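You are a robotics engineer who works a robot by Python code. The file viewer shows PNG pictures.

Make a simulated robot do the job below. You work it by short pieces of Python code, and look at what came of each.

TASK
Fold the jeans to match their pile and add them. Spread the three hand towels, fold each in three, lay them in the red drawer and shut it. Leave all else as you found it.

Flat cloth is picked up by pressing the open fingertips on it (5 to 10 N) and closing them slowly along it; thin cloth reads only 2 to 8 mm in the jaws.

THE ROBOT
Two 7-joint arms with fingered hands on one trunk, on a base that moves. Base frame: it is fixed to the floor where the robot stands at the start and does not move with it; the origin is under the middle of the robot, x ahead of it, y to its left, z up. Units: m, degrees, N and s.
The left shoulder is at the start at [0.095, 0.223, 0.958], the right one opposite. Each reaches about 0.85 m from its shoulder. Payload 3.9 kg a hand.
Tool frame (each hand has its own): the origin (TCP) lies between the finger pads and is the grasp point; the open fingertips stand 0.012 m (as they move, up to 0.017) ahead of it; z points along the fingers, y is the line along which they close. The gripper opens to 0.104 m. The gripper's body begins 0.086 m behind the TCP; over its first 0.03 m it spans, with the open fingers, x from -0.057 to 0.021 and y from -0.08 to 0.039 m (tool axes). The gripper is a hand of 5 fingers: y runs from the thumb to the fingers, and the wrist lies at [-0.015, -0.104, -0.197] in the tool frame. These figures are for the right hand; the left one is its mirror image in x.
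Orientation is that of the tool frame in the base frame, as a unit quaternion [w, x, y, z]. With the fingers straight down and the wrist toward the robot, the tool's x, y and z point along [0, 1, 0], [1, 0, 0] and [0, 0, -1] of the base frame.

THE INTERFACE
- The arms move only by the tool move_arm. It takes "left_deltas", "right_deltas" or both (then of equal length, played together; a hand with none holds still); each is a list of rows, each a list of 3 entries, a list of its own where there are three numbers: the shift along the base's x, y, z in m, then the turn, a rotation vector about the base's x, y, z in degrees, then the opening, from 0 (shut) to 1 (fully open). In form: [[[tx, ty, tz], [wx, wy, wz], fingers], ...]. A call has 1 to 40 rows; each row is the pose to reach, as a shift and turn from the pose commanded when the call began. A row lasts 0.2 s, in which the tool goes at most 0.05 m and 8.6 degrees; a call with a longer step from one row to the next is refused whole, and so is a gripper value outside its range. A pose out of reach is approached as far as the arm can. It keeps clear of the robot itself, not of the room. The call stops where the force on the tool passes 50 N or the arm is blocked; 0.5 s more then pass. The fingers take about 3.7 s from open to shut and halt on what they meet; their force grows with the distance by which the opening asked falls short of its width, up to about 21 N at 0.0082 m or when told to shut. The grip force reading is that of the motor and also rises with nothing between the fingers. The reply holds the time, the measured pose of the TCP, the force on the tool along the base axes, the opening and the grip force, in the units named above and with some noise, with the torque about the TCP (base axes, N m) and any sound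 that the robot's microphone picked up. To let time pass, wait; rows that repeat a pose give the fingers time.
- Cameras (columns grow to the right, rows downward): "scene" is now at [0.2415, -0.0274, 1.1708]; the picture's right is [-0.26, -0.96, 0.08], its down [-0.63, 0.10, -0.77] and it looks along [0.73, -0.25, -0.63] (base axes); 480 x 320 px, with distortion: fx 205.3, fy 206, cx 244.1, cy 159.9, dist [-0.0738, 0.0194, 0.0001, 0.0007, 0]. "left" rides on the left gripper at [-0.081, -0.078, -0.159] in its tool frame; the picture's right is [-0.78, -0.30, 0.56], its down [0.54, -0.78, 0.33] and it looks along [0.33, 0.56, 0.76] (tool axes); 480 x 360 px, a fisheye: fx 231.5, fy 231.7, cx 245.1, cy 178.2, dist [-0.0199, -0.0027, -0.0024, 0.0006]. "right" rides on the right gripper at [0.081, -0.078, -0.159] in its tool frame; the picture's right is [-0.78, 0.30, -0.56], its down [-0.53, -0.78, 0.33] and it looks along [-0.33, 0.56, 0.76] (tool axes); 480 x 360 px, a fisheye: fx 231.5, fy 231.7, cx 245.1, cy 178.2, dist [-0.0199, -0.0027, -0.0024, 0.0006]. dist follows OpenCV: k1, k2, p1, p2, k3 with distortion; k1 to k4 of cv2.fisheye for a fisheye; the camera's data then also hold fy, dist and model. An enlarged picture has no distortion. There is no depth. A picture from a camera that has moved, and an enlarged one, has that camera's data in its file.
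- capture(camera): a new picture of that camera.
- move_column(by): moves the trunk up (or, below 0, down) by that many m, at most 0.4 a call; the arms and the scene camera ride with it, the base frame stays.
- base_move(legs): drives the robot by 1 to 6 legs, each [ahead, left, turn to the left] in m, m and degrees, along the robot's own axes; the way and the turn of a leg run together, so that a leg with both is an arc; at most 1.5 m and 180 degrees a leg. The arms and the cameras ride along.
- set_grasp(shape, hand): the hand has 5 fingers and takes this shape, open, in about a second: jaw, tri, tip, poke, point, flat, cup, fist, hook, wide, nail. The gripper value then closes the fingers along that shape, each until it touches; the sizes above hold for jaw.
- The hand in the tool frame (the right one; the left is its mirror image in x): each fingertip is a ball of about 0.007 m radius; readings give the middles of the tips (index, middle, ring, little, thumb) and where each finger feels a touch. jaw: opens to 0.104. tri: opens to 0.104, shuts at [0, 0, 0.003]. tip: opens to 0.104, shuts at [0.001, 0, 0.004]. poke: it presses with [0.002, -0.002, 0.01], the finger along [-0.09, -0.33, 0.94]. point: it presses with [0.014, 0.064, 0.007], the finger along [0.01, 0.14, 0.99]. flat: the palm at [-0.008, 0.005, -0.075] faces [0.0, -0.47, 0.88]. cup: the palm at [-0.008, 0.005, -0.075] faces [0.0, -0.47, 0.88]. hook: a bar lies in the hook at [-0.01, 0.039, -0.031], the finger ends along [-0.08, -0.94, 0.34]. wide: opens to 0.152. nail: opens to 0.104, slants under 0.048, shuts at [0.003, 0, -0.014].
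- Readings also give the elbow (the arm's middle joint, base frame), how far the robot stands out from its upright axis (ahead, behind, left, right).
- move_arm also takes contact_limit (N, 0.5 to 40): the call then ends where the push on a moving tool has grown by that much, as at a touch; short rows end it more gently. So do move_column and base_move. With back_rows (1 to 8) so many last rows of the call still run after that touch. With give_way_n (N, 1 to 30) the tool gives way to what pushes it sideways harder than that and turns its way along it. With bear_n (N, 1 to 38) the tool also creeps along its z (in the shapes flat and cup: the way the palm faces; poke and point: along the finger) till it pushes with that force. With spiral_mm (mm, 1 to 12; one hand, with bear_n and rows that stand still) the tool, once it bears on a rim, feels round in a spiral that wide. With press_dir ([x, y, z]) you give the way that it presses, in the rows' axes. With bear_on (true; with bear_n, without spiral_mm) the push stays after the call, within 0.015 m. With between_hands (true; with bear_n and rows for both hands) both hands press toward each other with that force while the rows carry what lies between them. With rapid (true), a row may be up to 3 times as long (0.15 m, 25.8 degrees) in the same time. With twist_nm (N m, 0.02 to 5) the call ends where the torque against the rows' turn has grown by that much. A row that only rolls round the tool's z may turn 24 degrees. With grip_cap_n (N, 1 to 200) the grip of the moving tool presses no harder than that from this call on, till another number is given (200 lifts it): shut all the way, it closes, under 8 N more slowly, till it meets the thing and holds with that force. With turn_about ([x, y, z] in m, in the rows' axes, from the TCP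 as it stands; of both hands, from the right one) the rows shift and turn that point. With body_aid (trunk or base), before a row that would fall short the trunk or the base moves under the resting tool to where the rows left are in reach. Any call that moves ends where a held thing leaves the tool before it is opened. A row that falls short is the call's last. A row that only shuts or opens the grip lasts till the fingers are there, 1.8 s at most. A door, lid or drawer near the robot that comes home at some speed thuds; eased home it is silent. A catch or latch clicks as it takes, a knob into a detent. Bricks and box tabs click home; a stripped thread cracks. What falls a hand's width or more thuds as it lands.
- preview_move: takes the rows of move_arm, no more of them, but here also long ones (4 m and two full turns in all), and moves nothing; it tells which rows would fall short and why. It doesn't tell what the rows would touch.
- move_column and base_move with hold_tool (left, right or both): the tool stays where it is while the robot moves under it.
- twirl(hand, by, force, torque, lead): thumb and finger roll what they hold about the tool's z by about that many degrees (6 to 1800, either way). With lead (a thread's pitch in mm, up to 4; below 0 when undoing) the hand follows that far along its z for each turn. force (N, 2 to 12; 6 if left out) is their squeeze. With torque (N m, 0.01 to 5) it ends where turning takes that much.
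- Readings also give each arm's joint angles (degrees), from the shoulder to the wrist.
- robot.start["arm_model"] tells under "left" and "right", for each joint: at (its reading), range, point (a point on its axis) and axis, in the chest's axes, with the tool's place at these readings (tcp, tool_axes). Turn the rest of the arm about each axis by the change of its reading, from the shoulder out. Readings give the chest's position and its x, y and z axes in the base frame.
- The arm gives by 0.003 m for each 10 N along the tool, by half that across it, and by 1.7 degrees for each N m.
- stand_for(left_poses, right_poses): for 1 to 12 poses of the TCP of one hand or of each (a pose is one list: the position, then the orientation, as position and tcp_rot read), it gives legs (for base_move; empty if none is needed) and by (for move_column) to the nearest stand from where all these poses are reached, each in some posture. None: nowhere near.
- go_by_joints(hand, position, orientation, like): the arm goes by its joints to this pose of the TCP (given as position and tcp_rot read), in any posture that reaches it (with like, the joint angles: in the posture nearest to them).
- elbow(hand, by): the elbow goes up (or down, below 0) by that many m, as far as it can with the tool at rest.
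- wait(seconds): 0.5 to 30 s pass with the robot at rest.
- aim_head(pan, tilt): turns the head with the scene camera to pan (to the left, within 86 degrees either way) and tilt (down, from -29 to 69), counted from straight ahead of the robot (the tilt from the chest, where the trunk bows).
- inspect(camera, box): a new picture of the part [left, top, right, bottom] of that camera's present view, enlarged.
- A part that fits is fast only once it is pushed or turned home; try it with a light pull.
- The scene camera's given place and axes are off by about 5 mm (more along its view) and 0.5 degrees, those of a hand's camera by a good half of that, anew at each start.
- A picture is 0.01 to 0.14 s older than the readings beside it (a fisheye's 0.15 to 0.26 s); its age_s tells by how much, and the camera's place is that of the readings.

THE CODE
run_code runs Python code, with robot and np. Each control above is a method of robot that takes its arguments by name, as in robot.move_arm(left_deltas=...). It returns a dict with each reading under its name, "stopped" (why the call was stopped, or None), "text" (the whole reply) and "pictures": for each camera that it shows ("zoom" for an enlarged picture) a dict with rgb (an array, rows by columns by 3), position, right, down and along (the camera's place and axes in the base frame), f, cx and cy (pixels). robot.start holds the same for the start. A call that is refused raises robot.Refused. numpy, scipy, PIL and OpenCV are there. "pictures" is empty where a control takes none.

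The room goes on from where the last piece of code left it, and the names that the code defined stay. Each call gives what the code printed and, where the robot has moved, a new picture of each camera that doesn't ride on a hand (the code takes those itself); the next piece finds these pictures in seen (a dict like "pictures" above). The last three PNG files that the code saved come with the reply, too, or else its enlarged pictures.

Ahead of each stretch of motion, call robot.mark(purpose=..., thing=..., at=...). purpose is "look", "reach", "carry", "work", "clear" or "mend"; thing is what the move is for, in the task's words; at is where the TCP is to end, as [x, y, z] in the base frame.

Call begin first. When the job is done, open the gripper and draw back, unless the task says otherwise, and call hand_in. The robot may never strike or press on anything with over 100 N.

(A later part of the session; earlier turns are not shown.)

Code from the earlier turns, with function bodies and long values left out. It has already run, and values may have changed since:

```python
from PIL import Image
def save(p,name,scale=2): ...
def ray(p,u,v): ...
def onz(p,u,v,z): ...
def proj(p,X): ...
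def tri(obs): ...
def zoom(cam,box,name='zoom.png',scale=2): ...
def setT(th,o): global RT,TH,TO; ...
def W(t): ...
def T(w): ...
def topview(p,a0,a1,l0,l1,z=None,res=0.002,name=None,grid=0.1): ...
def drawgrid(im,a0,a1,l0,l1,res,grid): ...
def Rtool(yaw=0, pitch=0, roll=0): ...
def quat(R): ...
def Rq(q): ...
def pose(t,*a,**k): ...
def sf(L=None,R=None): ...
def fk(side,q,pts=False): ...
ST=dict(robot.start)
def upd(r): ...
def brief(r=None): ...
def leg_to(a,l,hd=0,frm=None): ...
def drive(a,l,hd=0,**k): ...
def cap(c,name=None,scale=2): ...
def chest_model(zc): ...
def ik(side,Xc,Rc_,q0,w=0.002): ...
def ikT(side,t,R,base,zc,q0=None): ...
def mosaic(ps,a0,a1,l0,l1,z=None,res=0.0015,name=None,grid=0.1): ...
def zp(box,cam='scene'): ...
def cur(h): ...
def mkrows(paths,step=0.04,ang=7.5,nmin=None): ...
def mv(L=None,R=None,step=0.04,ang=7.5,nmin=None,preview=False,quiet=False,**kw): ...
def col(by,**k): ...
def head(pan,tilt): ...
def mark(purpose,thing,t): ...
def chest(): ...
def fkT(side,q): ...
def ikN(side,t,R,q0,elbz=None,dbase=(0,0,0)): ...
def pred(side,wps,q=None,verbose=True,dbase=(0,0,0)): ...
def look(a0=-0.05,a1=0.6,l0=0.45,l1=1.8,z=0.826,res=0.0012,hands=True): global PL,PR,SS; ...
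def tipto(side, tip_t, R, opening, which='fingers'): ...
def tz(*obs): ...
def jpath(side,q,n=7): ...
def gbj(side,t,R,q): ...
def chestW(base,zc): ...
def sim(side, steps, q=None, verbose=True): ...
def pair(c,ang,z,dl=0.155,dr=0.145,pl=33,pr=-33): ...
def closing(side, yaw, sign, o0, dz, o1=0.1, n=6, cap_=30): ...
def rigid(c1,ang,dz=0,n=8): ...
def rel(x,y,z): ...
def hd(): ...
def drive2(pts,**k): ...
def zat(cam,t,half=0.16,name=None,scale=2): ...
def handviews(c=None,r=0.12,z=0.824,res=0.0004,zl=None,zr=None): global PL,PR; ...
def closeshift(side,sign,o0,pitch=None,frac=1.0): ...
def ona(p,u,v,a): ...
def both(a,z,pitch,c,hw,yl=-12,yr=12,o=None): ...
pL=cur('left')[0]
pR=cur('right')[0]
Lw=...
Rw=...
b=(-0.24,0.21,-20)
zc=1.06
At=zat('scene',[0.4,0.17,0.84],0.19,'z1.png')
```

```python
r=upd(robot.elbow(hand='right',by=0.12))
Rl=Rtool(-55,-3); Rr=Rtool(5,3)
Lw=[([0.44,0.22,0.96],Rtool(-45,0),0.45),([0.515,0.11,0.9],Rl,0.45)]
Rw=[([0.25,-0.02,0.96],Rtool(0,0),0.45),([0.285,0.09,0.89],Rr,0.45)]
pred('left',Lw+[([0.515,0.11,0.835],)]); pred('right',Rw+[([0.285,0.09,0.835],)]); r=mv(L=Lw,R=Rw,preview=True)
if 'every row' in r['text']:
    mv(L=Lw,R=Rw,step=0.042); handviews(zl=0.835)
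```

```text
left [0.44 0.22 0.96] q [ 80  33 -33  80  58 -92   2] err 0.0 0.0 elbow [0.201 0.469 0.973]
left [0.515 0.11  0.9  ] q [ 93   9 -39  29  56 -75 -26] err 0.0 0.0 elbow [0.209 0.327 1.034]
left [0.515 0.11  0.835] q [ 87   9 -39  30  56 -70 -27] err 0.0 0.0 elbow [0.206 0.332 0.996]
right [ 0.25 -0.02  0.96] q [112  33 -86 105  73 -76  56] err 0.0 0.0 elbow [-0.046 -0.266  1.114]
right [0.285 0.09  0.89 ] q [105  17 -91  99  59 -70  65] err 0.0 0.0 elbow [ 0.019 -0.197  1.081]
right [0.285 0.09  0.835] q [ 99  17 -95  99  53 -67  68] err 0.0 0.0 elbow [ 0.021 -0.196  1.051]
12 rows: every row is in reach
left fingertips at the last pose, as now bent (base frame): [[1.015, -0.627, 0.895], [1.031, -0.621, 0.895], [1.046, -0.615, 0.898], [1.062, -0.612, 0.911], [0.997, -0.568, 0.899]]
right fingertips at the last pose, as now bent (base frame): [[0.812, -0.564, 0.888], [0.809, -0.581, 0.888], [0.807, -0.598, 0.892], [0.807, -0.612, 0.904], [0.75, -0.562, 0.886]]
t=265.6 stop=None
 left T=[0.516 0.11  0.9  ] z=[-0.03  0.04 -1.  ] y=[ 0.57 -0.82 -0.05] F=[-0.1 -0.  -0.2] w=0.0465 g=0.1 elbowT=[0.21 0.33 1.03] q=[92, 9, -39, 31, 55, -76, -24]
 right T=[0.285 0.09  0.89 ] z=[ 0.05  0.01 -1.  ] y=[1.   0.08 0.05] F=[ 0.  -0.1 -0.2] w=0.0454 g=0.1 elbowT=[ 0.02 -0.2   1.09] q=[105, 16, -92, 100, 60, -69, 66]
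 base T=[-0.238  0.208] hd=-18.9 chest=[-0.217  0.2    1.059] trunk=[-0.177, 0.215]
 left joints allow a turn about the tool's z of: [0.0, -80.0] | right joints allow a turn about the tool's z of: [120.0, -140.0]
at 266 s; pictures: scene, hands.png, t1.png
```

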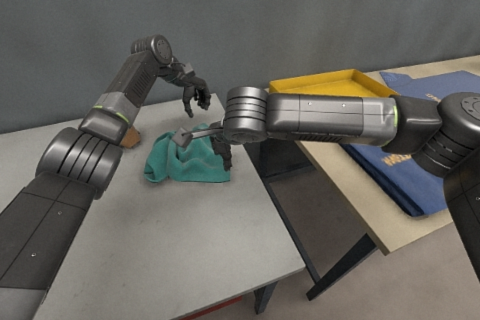

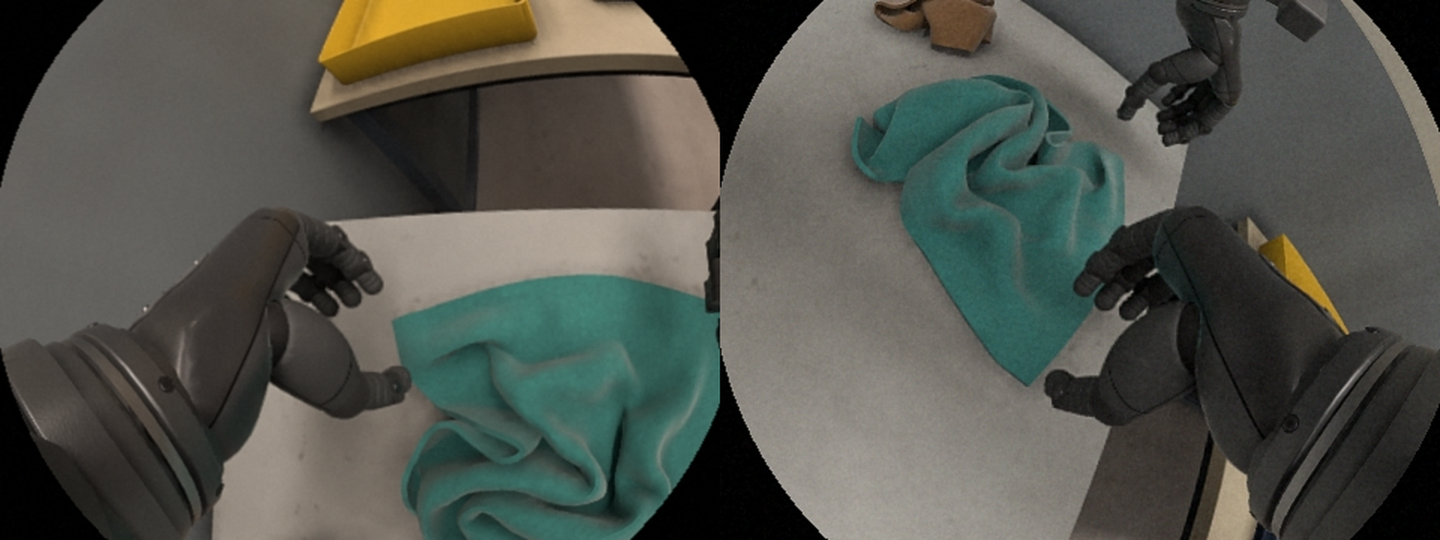

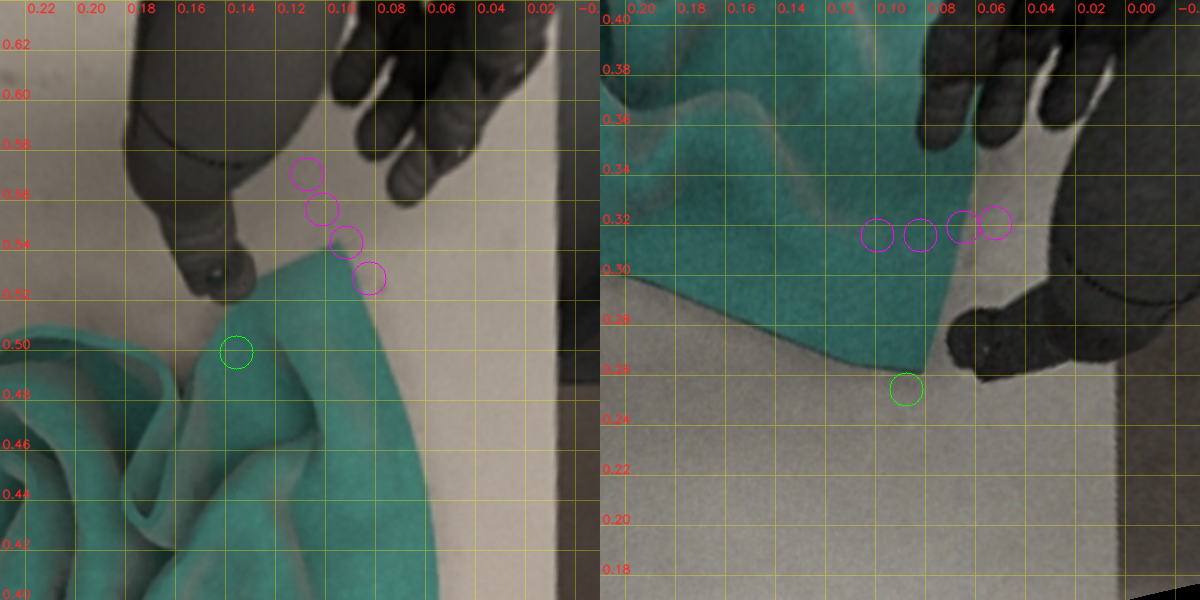

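```python
mv(L=[([0.514,0.102,0.835],)],R=[([0.281,0.097,0.836],)],step=0.017,quiet=True)
mv(L=[(None,)],R=[(None,)],nmin=[3],bear_n=6,press_dir=[0,0,-1],quiet=True)
print(cur('left')[0],cur('right')[0],ST['left_force'],ST['right_force'])
mark('work','teal hand towel',[0.3,0.33,1.05])
mv(L=closeshift('left',-1,0.45,frac=0.4),R=closeshift('right',1,0.45,frac=0.5),nmin=[10,1],bear_n=7,press_dir=[0,0,-1])
Lw=[([0.51,0.115,0.88],Rtool(-50,0)),([0.44,0.26,0.98],Rtool(-25,10)),([0.33,0.37,1.06],Rtool(-5,20))]
Rw=[([0.29,0.1,0.88],Rtool(10,5)),([0.28,0.11,0.98],Rtool(25,10)),([0.28,0.145,1.06],Rtool(35,20))]
r=mv(L=Lw,R=Rw,step=[0.02,0.035,0.035],preview=True)
if 'every row' in r['text']:
    mv(L=Lw,R=Rw,step=[0.02,0.035,0.035]); cap('scene','scene.png');
    PL=cap('left'); PR=cap('right'); Image.fromarray(np.hstack([PL['rgb'],PR['rgb']])).resize((1440,540),Image.LANCZOS).save('hands.png')
```

```text
[0.5122 0.1018 0.8331] [0.2805 0.0972 0.8329] [1.0, 0.4, 5.0] [-0.3, -0.9, 6.2]
t=271.2 stop=None
 left T=[0.508 0.107 0.832] z=[-0.02  0.03 -1.  ] y=[ 0.58 -0.82 -0.04] F=[ 2.2 -1.3  7.5] w=0.0114 g=20.7 elbowT=[0.2  0.34 0.98] q=[83, 11, -38, 38, 54, -71, -22]
 right T=[0.291 0.098 0.833] z=[ 0.05  0.01 -1.  ] y=[0.99 0.09 0.05] F=[-1.6  0.7  8.3] w=0.0122 g=21.1 elbowT=[ 0.03 -0.19  1.05] q=[99, 14, -94, 98, 52, -66, 68]
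 base T=[-0.238  0.208] hd=-18.9 chest=[-0.219  0.201  1.059] trunk=[-0.177, 0.215]
 left_touch: [[-0.0101, 0.0131, 0.0112], -, -, -, -] | left joints allow a turn about the tool's z of: [10.0, -90.0] | right joints allow a turn about the tool's z of: [120.0, -130.0]
14 rows: every row is in reach
left fingertips at the last pose, as now bent (base frame): [[0.896, -0.312, 1.056], [0.9, -0.295, 1.055], [0.901, -0.278, 1.056], [0.904, -0.262, 1.069], [0.882, -0.303, 1.053]]
right fingertips at the last pose, as now bent (base frame): [[0.8, -0.501, 1.056], [0.804, -0.517, 1.056], [0.807, -0.535, 1.057], [0.809, -0.549, 1.07], [0.785, -0.51, 1.055]]
t=275.3 stop=None
 left T=[0.329 0.372 1.054] z=[ 0.33 -0.03 -0.94] y=[ 0.94 -0.08  0.33] F=[-0.2 -0.7  0.1] w=0.0061 g=21.0 elbowT=[0.13 0.62 1.  ] q=[74, 62, -23, 127, 52, -104, 49]
 right T=[0.279 0.145 1.055] z=[ 0.28  0.2  -0.94] y=[0.77 0.54 0.34] F=[ 0.2  0.7 -0.5] w=0.0059 g=20.9 elbowT=[ 0.   -0.21  1.12] q=[111, 20, -77, 99, 75, -54, 34]
 base T=[-0.238  0.208] hd=-18.9 chest=[-0.218  0.202  1.059] trunk=[-0.177, 0.215]
 left joints allow a turn about the tool's z of: [220.0, -120.0] | right joints allow a turn about the tool's z of: [150.0, -120.0]
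at 276 s; pictures: scene, scene.png, hands.png
```

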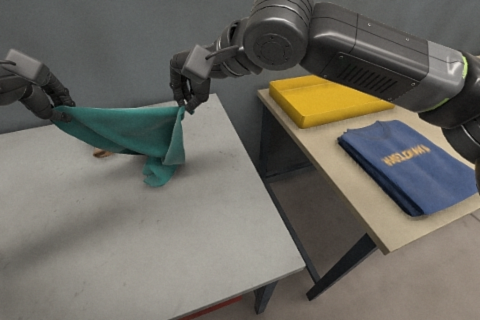

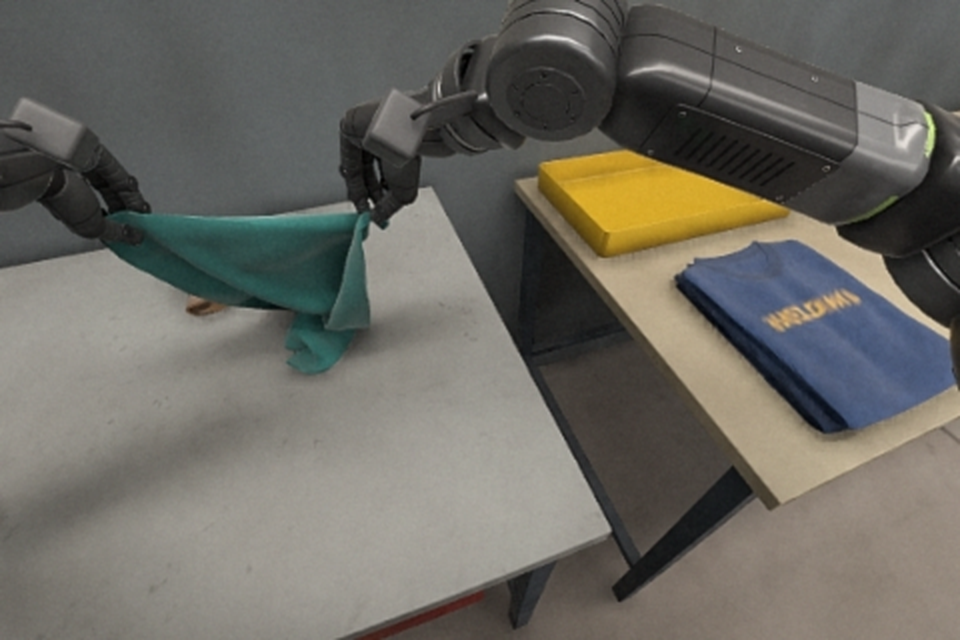

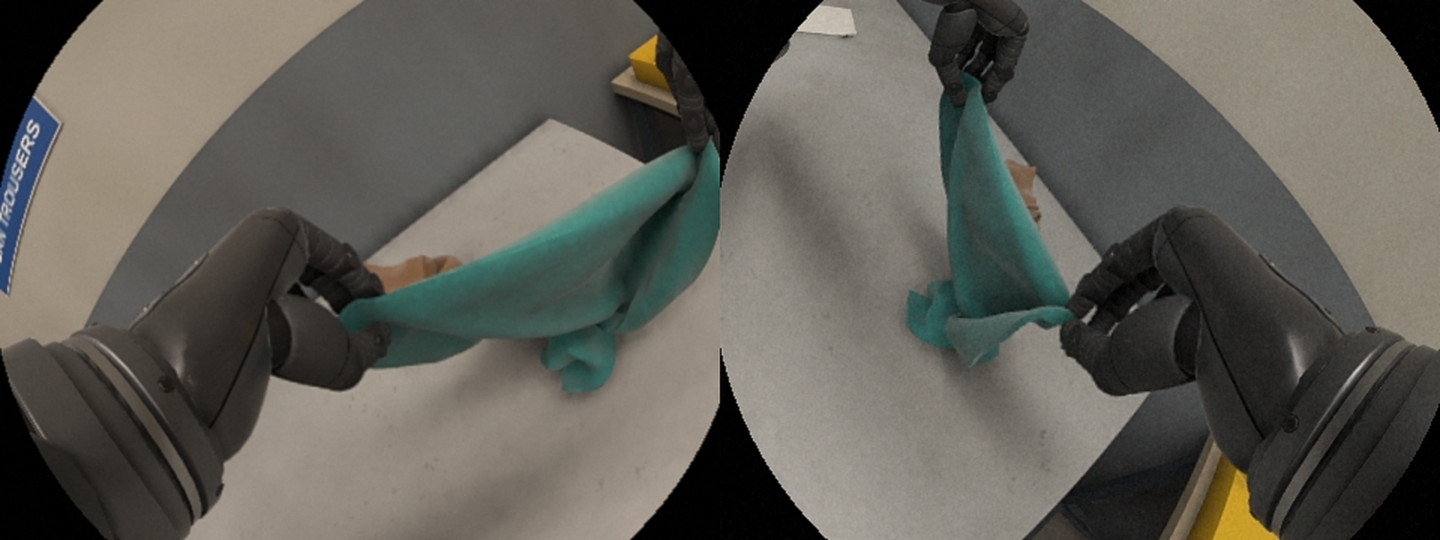

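```python
mark('work','teal hand towel',rel(0.58,0.125,1.35))
col(0.07)
h0=hd()
Lw=[(rel(0.58,0.126,1.35),Rtool(h0+0,55))]; Rw=[(rel(0.58,-0.126,1.35),Rtool(h0+35,50))]
pred('left',Lw); pred('right',Rw); r=mv(L=Lw,R=Rw,preview=True)
mv(L=Lw,R=Rw,step=0.035)
head(0,22)
cap('scene','scene.png');
PL=cap('left'); PR=cap('right'); Image.fromarray(np.hstack([PL['rgb'],PR['rgb']])).resize((1440,540),Image.LANCZOS).save('hands.png')
```

```text
t=277.0 stop=None
 left T=[0.33  0.373 1.124] z=[ 0.32 -0.03 -0.95] y=[ 0.94 -0.09  0.33] F=[-0.3 -0.3  0. ] w=0.0061 g=21.0 elbowT=[0.12 0.6  1.05] q=[65, 55, -18, 123, 45, -106, 43]
 right T=[0.28  0.145 1.124] z=[ 0.28  0.19 -0.94] y=[0.77 0.54 0.34] F=[ 0.4  0.4 -0.4] w=0.0059 g=20.7 elbowT=[ 0.01 -0.18  1.11] q=[89, 13, -56, 94, 64, -69, 22]
 base T=[-0.238  0.208] hd=-18.9 chest=[-0.242  0.21   1.132] trunk=[-0.247, 0.145]
left [0.352 0.139 1.35 ] q [ 95  23 -40 105  17 -89  42] err 0.0 0.0 elbow [0.195 0.419 1.15 ]
right [ 0.27  -0.099  1.35 ] q [ 95  36 -36  93  67 -61  16] err 0.0 0.0 elbow [-0.082 -0.273  1.151]
9 rows: every row is in reach
left fingertips at the last pose, as now bent (base frame): [[0.861, -0.545, 1.358], [0.87, -0.53, 1.357], [0.873, -0.513, 1.354], [0.873, -0.494, 1.363], [0.855, -0.533, 1.348]]
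right fingertips at the last pose, as now bent (base frame): [[0.738, -0.743, 1.359], [0.732, -0.759, 1.355], [0.73, -0.776, 1.353], [0.723, -0.792, 1.364], [0.723, -0.745, 1.349]]
t=281.1 stop=None
 left T=[0.351 0.138 1.351] z=[ 0.78 -0.26 -0.57] y=[ 0.54 -0.19  0.82] F=[-0.4 -0.3  0.5] w=0.0059 g=21.0 elbowT=[0.19 0.42 1.15] q=[96, 23, -41, 105, 17, -88, 43]
 right T=[ 0.27 -0.1   1.35] z=[ 0.73  0.21 -0.65] y=[0.62 0.18 0.76] F=[ 0.2 -0.7 -0.8] w=0.0011 g=20.9 elbowT=[-0.08 -0.27  1.15] q=[95, 34, -35, 92, 66, -62, 16]
 base T=[-0.238  0.208] hd=-18.9 chest=[-0.242  0.208  1.131] trunk=[-0.247, 0.145]
 left joints allow a turn about the tool's z of: [200.0, -50.0] | right joints allow a turn about the tool's z of: [170.0, -100.0]
at 284 s; pictures: scene, scene.png, hands.png
```

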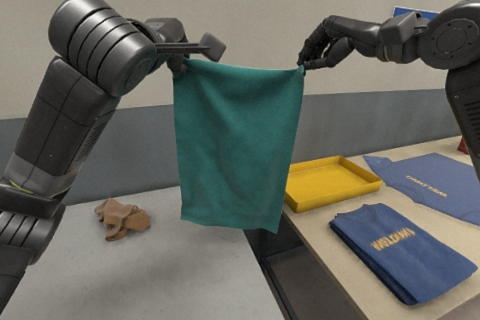

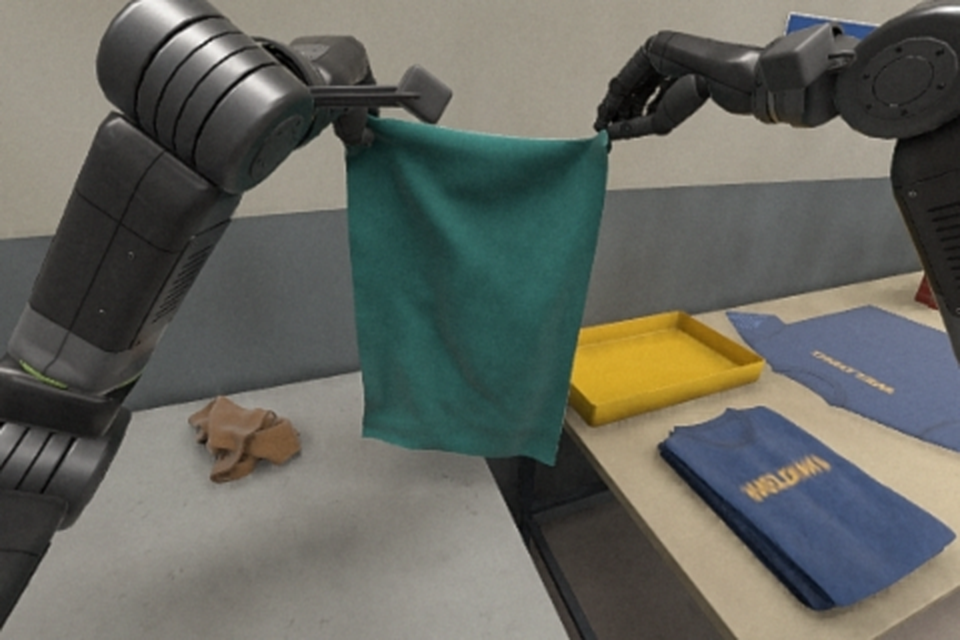

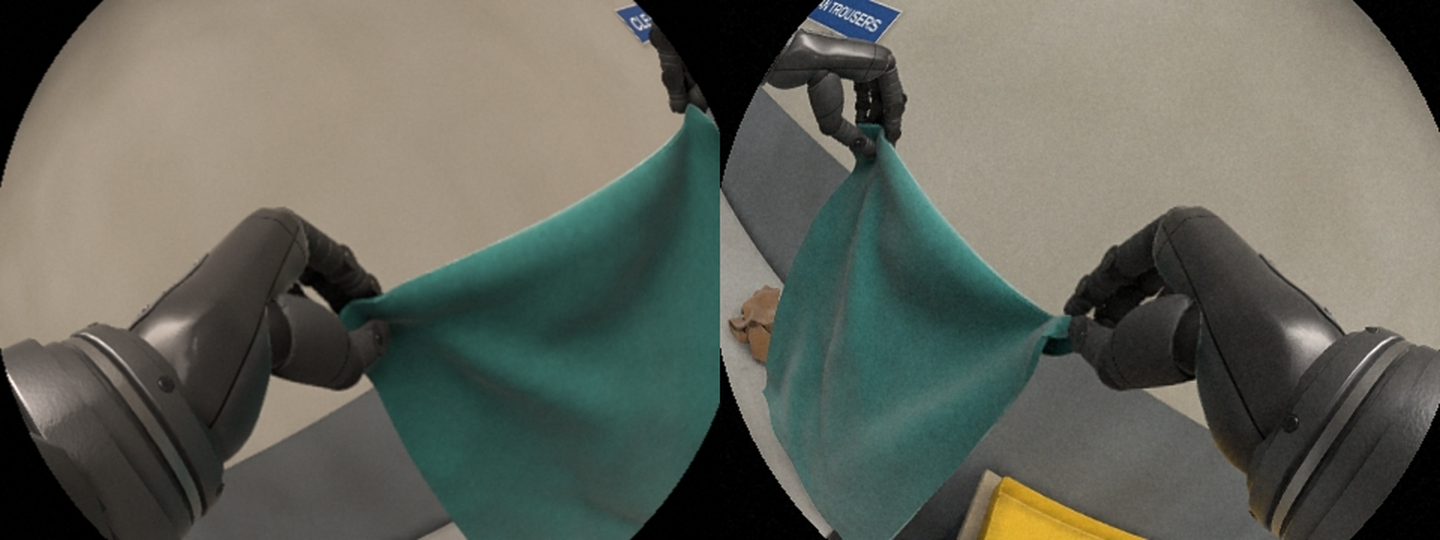

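```python
mark('carry','teal hand towel',[0.1,0.97,0.845])
drive2([(-0.27,0.45,0),(-0.235,0.84,0)])
c=0.84; hw=0.126
def both(a,z,pitch,c,hw,yl=0,yr=35,o=None): return ([a,c+hw,z],Rtool(yl,pitch),o),([a,c-hw,z],Rtool(yr,pitch),o)
wp=[both(0.585,1.29,58,c,hw,0,25),both(0.575,1.262,56,c,hw,0,25),both(0.49,1.22,50,c,hw,0,28),both(0.31,1.03,32,c,hw),both(0.16,0.875,15,c,hw)]
Lw=[w[0] for w in wp]; Rw=[w[1] for w in wp]
pred('left',Lw); pred('right',Rw); r=mv(L=Lw,R=Rw,preview=True)
```

```text
t=287.1 stop=stopped in leg 1: the held thing left the tool; the commanded pose is now the measured one
 left T=[0.338 0.437 1.353] z=[ 0.82 -0.08 -0.57] y=[ 0.56 -0.06  0.82] F=[-0.4 -0.8 -0.1] w=0.0053 g=21.0 elbowT=[0.12 0.68 1.15] q=[96, 24, -40, 105, 17, -89, 42]
 right T=[0.31  0.187 1.353] z=[ 0.67  0.37 -0.64] y=[0.56 0.32 0.77] F=[ 0.2  0.4 -0.3] w=0.0029 g=21.3 elbowT=[ 0.01 -0.06  1.15] q=[95, 34, -35, 93, 66, -62, 16]
 base T=[-0.247  0.37 ] hd=-6.7 chest=[-0.254  0.371  1.131] trunk=[-0.247, 0.145]
 stopped in leg 1: the held thing left the tool; the commanded pose is now the measured one
left [0.585 0.966 1.29 ] q [108  39  -9   7  74 -26 -68] err 0.0492 8.5 elbow [0.076 0.764 1.207]
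left [0.575 0.966 1.262] q [106  40  -9   7  74 -29 -68] err 0.0394 7.2 elbow [0.075 0.768 1.199]
left [0.49  0.966 1.22 ] q [ 95  50 -12  27  69 -47 -48] err 0.0 0.0 elbow [0.052 0.809 1.149]
left [0.31  0.966 1.03 ] q [ 13  61  35  83  71 -59 -21] err 0.0 0.0 elbow [-0.117  0.874  0.982]
left [0.16  0.966 0.875] q [-13  43  58  97  68 -72 -28] err 0.0 0.0 elbow [-0.22   0.83   0.908]
right [0.585 0.714 1.29 ] q [109 -21 -90  33  -2 -15 101] err 0.183 10.2 elbow [0.061 0.247 1.202]
right [0.575 0.714 1.262] q [107 -21 -90  34   0 -16  99] err 0.1726 10.4 elbow [0.063 0.247 1.194]
right [0.49  0.714 1.22 ] q [107 -21 -90  41  15 -20  86] err 0.1129 10.4 elbow [0.063 0.247 1.192]
right [0.31  0.714 1.03 ] q [ 94 -21 -90  62  27 -39  71] err 0.0358 6.9 elbow [0.07  0.246 1.128]
right [0.16  0.714 0.875] q [ 71 -21 -90  79  20 -59  67] err 0.0334 8.9 elbow [0.045 0.249 1.01 ]
32 rows: left hand would fall short: row 13, 14, 15, 16, 17, 18 (row 13: the arm is stretched; short by 0.014 m and 0.0 degrees; another posture of the arm reaches the last pose; with body_aid the robot looks for a place from which the rows are in reach)
right hand would fall short: row 10, 11, 12, 13, 14, 15, 16, 17, 18, 19, 20, 21, 22, 23, 24, 25, 26, 27, 28, 29, 30, 31, 32 (row 10: the arm would meet the robot's body; short by 0.026 m and 0.0 degrees; no clear posture reaches the last pose from here; it does with the base 0.0 m ahead and 0.1 to the left; it does with the tool turned by [27.0, 11.0, 8.0] degrees about the base axes; with body_aid the robot looks for a place from which the rows are in reach)
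left fingertips at the last pose, as now bent (base frame): [[0.863, 0.308, 0.874], [0.865, 0.324, 0.873], [0.862, 0.341, 0.875], [0.863, 0.357, 0.887], [0.849, 0.316, 0.874]]
right fingertips at the last pose, as now bent (base frame): [[0.798, 0.078, 0.871], [0.803, 0.06, 0.872], [0.809, 0.044, 0.876], [0.814, 0.03, 0.888], [0.787, 0.065, 0.87]]
at 290 s; pictures: scene
```

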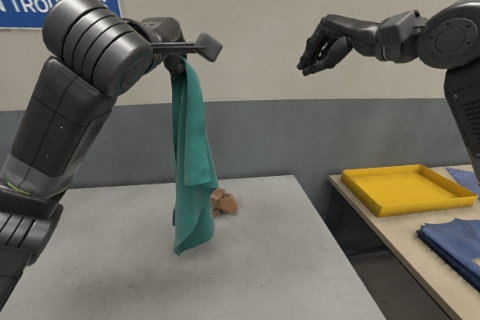

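```python
A=zoom('scene',[125,50,275,270],'z1.png'); PR=cap('right','right.png'); PL=cap('left','left.png')
```

```text
at 294 s; pictures: z1.png, right.png, left.png
```

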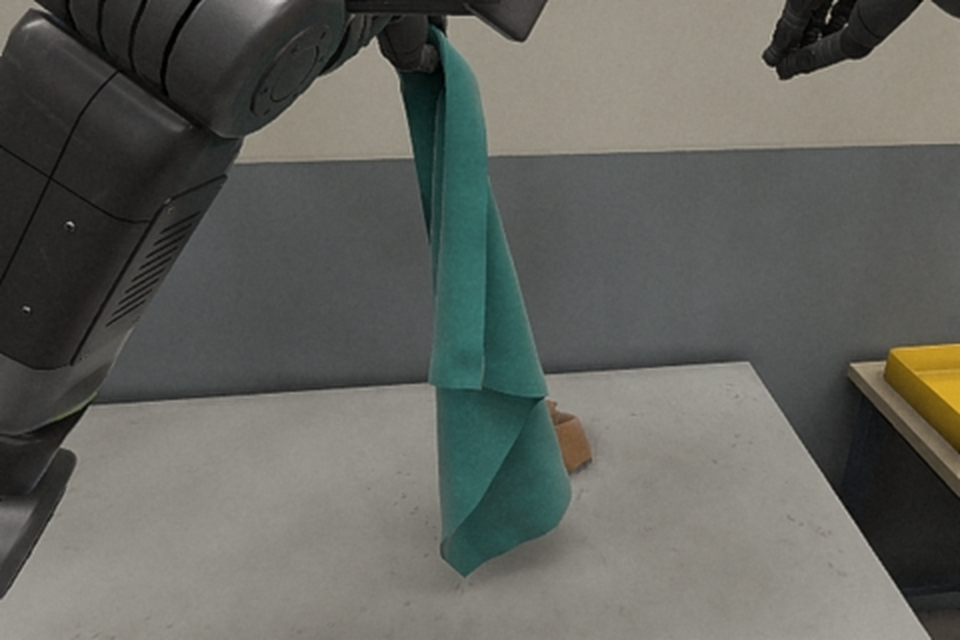

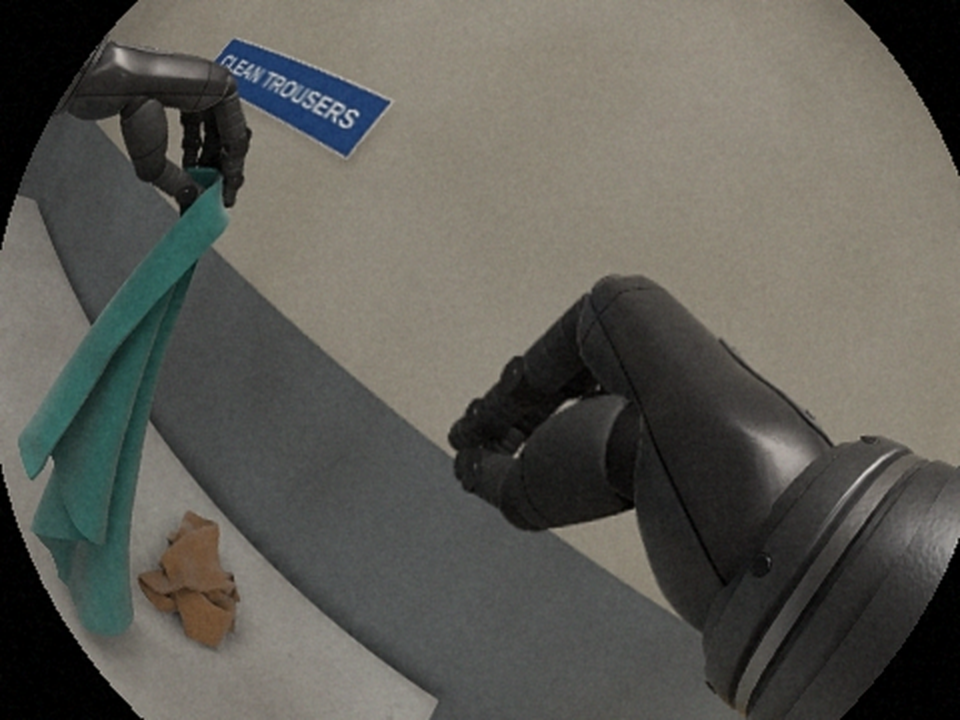

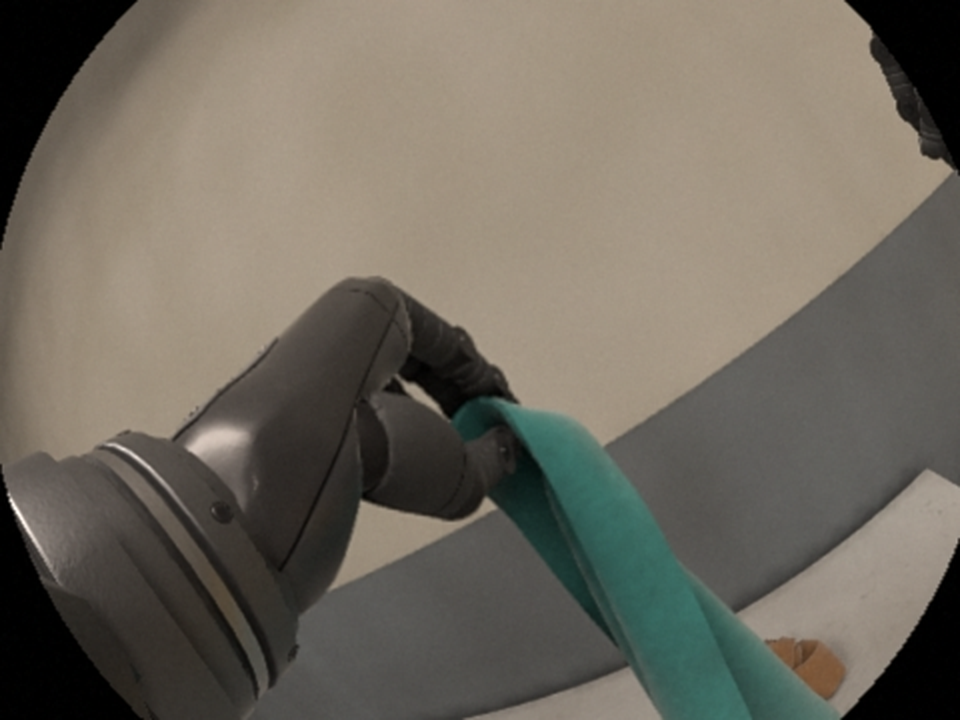

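```python
A=zoom('scene',[155,145,235,225],'z1.png'); B=zoom('right',[0,200,80,280],'z2.png')
```

```text
at 297 s; pictures: z1.png, z2.png
```

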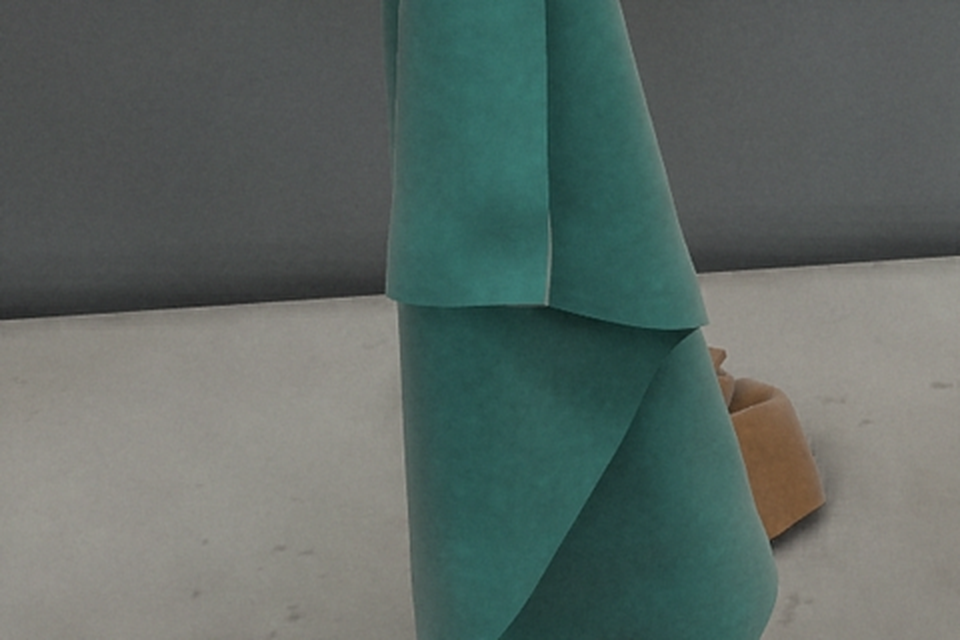

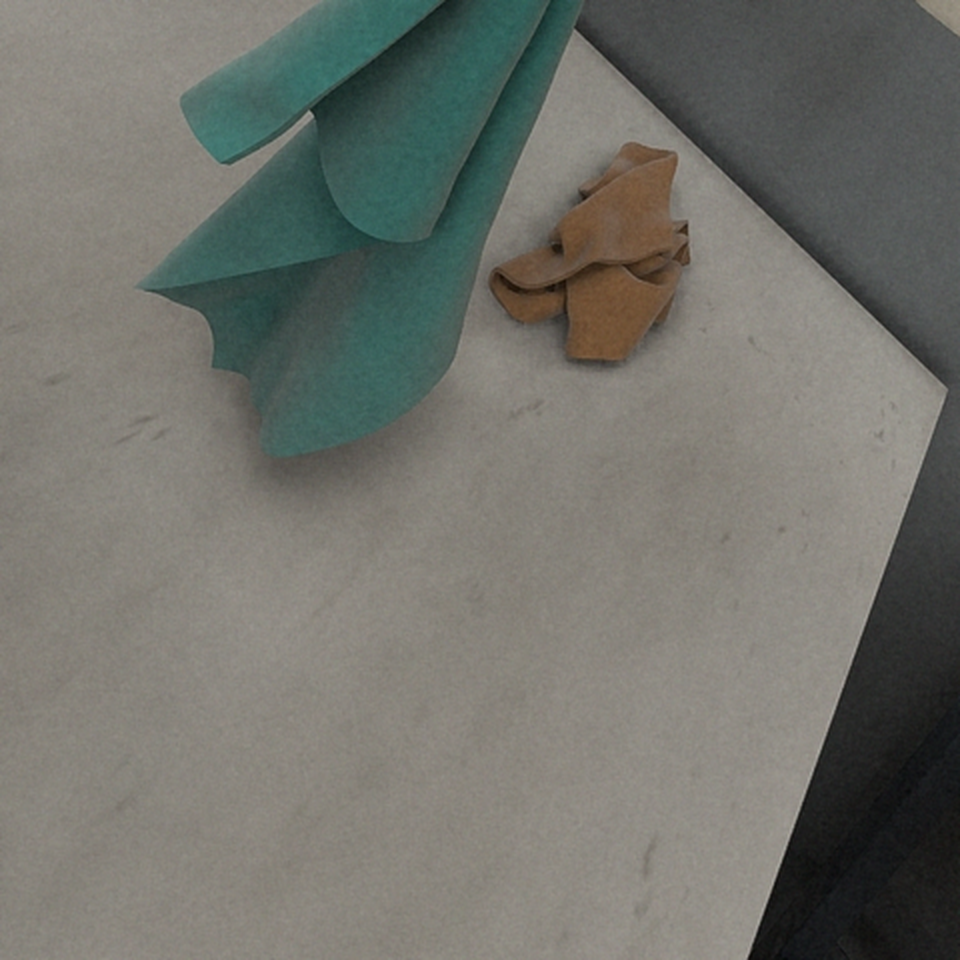

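```python
print('corner',tz((A,547,303),(B,226,164)),'fold L',tz((A,387,294),(B,181,101)),'fold R',tz((A,706,324),(B,430,238)),'edge up',tz((A,547,60),(B,420,20)))
A2=zoom('scene',[155,145,235,225],'z1.png'); B2=zoom('right',[0,200,80,280],'z2.png')
```

```text
corner (array([0.255, 0.399, 1.13 ]), array([0.0006, 0.0006])) fold L (array([0.257, 0.44 , 1.132]), array([0.0036, 0.0036])) fold R (array([0.312, 0.359, 1.084]), array([0.0014, 0.0014])) edge up (array([0.284, 0.398, 1.193]), array([0.0039, 0.0039]))
at 300 s; pictures: z1.png, z2.png
```

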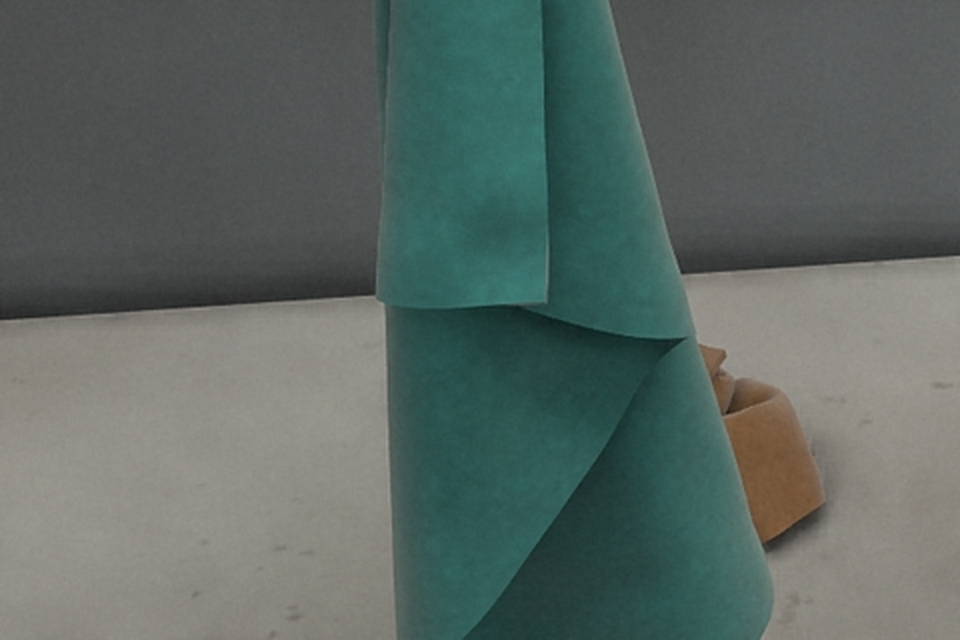

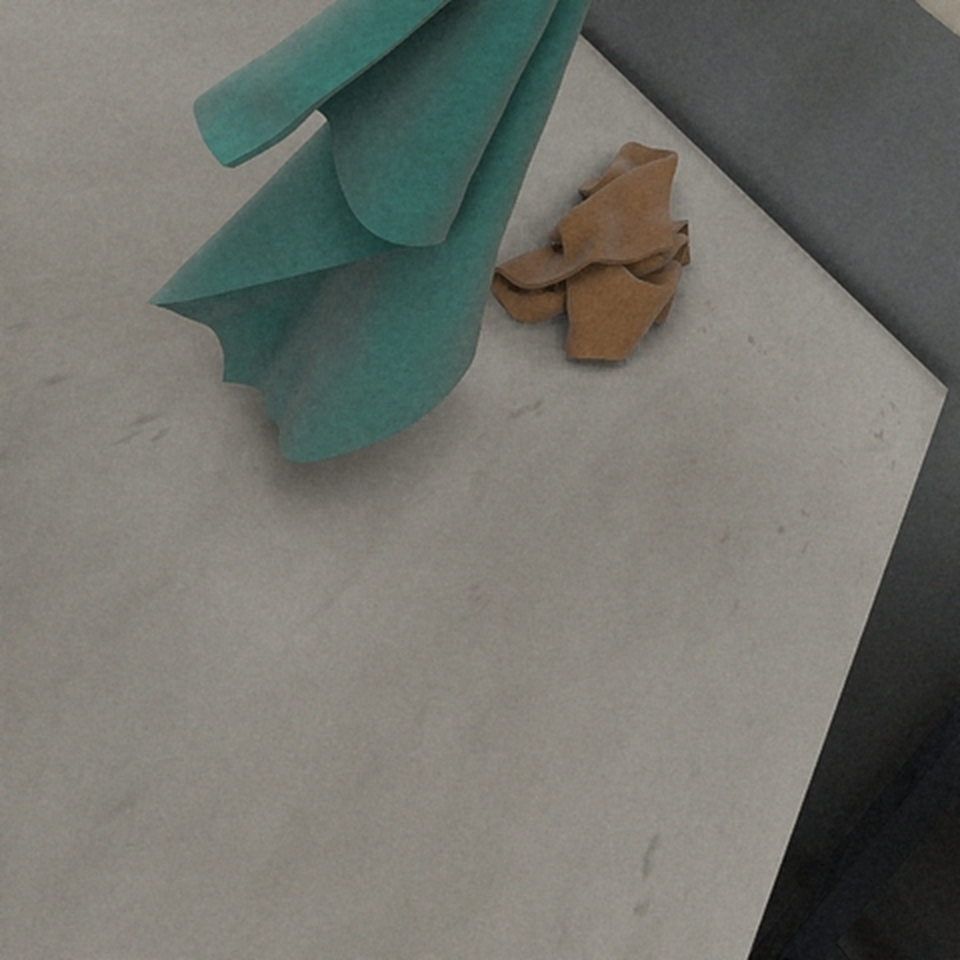

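```python
Rg=Rtool(-22,0,78)
tg=np.array([0.256,0.418,1.153]); ax=RT.T@Rg[:,2]
Rw=[(tg-ax*0.13+[0,0,0.03],Rg,0.35),(tg-ax*0.07,Rg,0.35)]
pred('right',Rw+[(tg,)]); r=mv(R=Rw+[(tg,)],preview=True)
if 'every row' in r['text']:
    mark('mend','teal hand towel',tg)
    mv(R=Rw,step=0.035)
    A=zoom('scene',[155,130,265,225],'z1.png'); PR=cap('right','right.png'); B=zoom('right',[150,150,290,290],'z2.png')
```

```text
right [0.208 0.3   1.21 ] q [ 62  23 -25 131  41 -81 111] err 0.0 0.0 elbow [ 0.009 -0.006  0.983]
right [0.23  0.355 1.168] q [ 58  17 -34 127  28 -76 112] err 0.0 0.0 elbow [0.012 0.032 0.955]
right [0.256 0.418 1.153] q [ 59   8 -42 119  19 -73 113] err 0.0 0.0 elbow [0.027 0.082 0.953]
16 rows: every row is in reach
right fingertips at the last pose, as now bent (base frame): [[0.828, -0.237, 1.158], [0.826, -0.241, 1.141], [0.824, -0.247, 1.125], [0.818, -0.261, 1.113], [0.819, -0.235, 1.151]]
t=303.9 stop=None
 left T=[0.339 0.437 1.352] z=[ 0.82 -0.08 -0.57] y=[ 0.56 -0.06  0.82] F=[-0.1 -0.1  0. ] w=0.0053 g=21.4 elbowT=[0.12 0.68 1.15] q=[96, 24, -40, 105, 17, -89, 42]
 right T=[0.232 0.354 1.167] z=[ 0.36  0.91 -0.22] y=[ 0.93 -0.37 -0.  ] F=[-0.8  2.1  0.5] w=0.0342 g=0.0 elbowT=[0.01 0.02 0.96] q=[59, 18, -35, 127, 29, -75, 113]
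 base T=[-0.247  0.37 ] hd=-6.7 chest=[-0.255  0.372  1.132] trunk=[-0.247, 0.145]
 right joints allow a turn about the tool's z of: [80.0, -360.0]
at 304 s; pictures: scene, z1.png, right.png, z2.png
```

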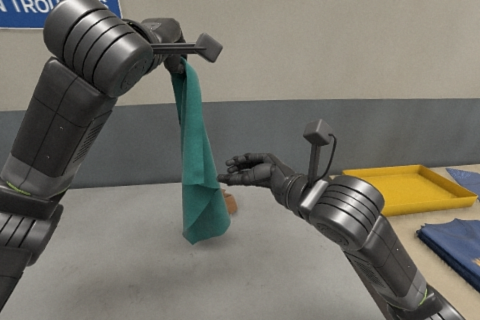

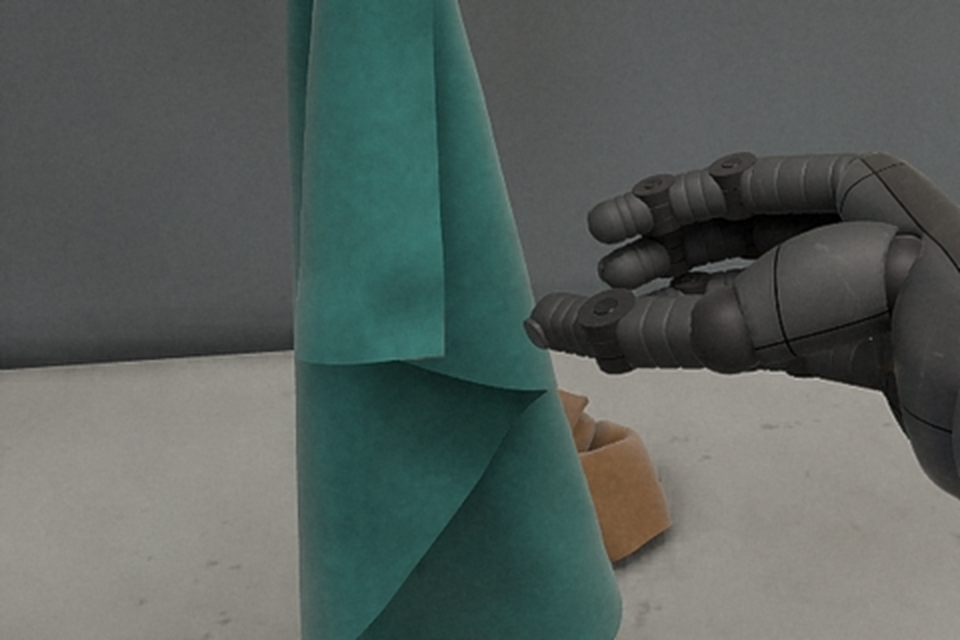

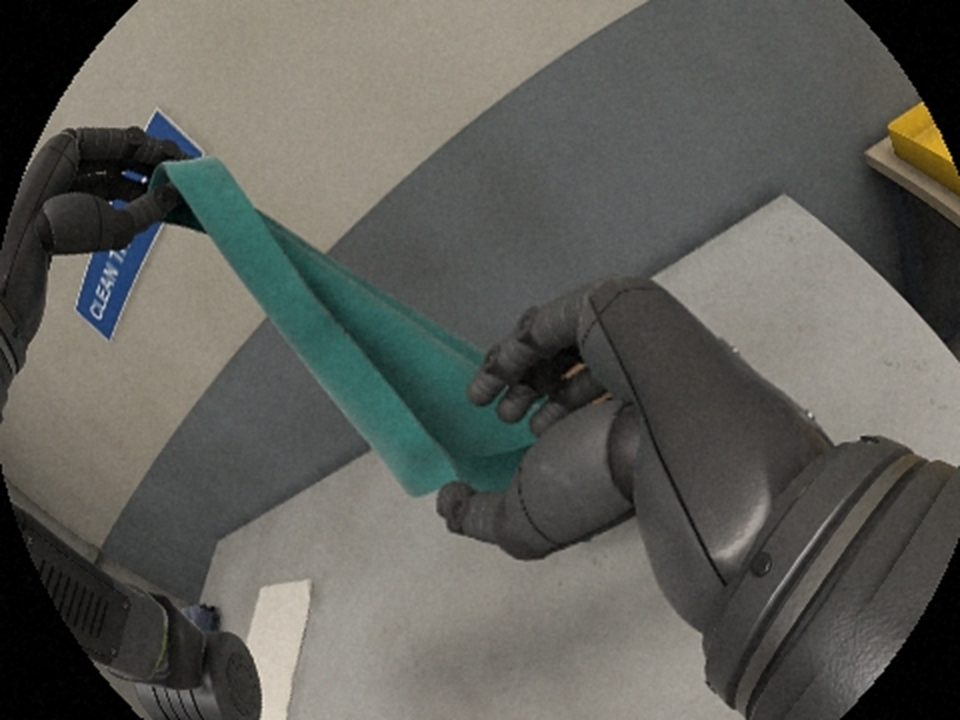

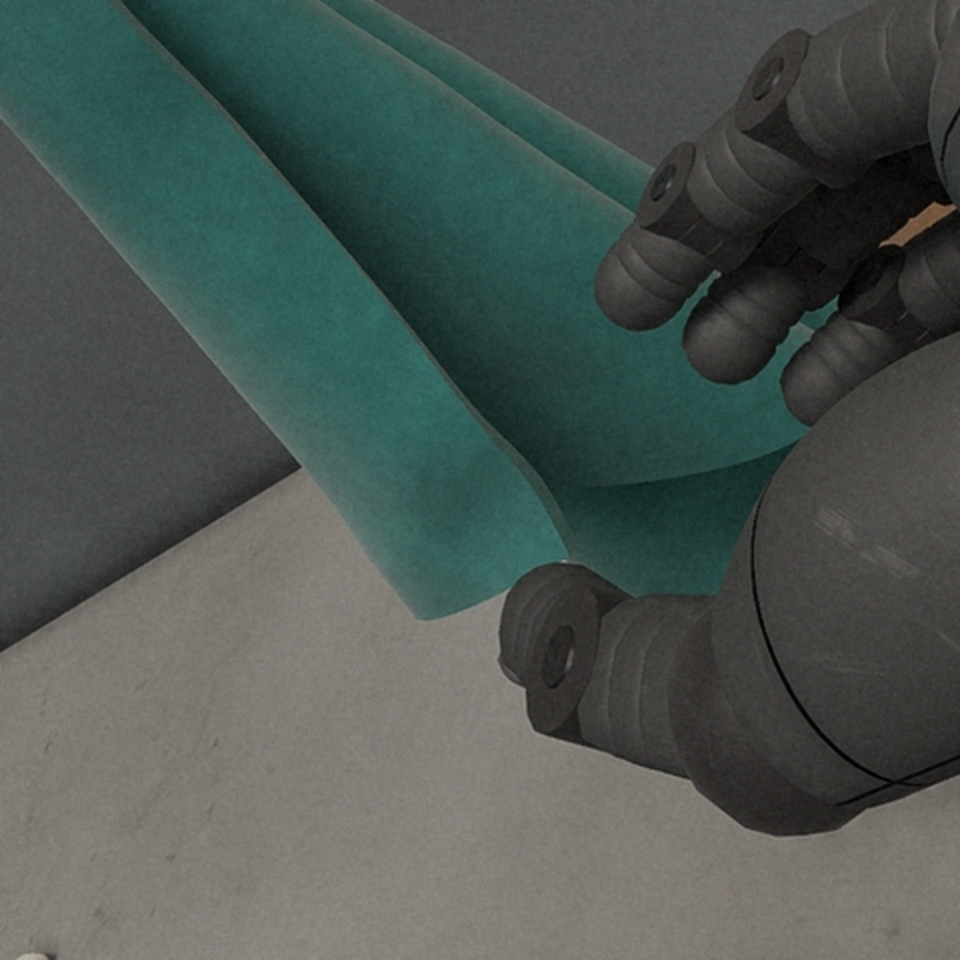

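```python
c,e=tz((A,444,356),(B,569,560)); print(c,e)
assert np.linalg.norm(c-[0.256,0.399,1.13])<0.025
tg=c+[0.007,0.024,0.022]
mv(R=[(tg,)],step=0.014,quiet=True)
mv(R=[(None,None,0.0)],nmin=[3])
A=zoom('scene',[155,130,265,225],'z1.png'); B=zoom('right',[150,150,290,290],'z2.png')
```

```text
[0.247 0.397 1.136] [0. 0.]
t=308.1 stop=None
 left T=[0.339 0.438 1.352] z=[ 0.82 -0.08 -0.57] y=[ 0.56 -0.06  0.82] F=[-0.3 -0.2  0.3] w=0.0053 g=21.3 elbowT=[0.12 0.68 1.15] q=[96, 24, -40, 105, 17, -89, 42]
 right T=[0.254 0.421 1.158] z=[ 0.36  0.91 -0.22] y=[ 0.93 -0.37 -0.  ] F=[-0.9  1.9  0.3] w=0.0000 g=5.0 elbowT=[0.04 0.06 0.98] q=[64, 11, -45, 118, 20, -72, 118]
 base T=[-0.247  0.37 ] hd=-6.7 chest=[-0.255  0.372  1.131] trunk=[-0.247, 0.145]
 right joints allow a turn about the tool's z of: [90.0, -360.0]
at 309 s; pictures: scene, z1.png, z2.png
```

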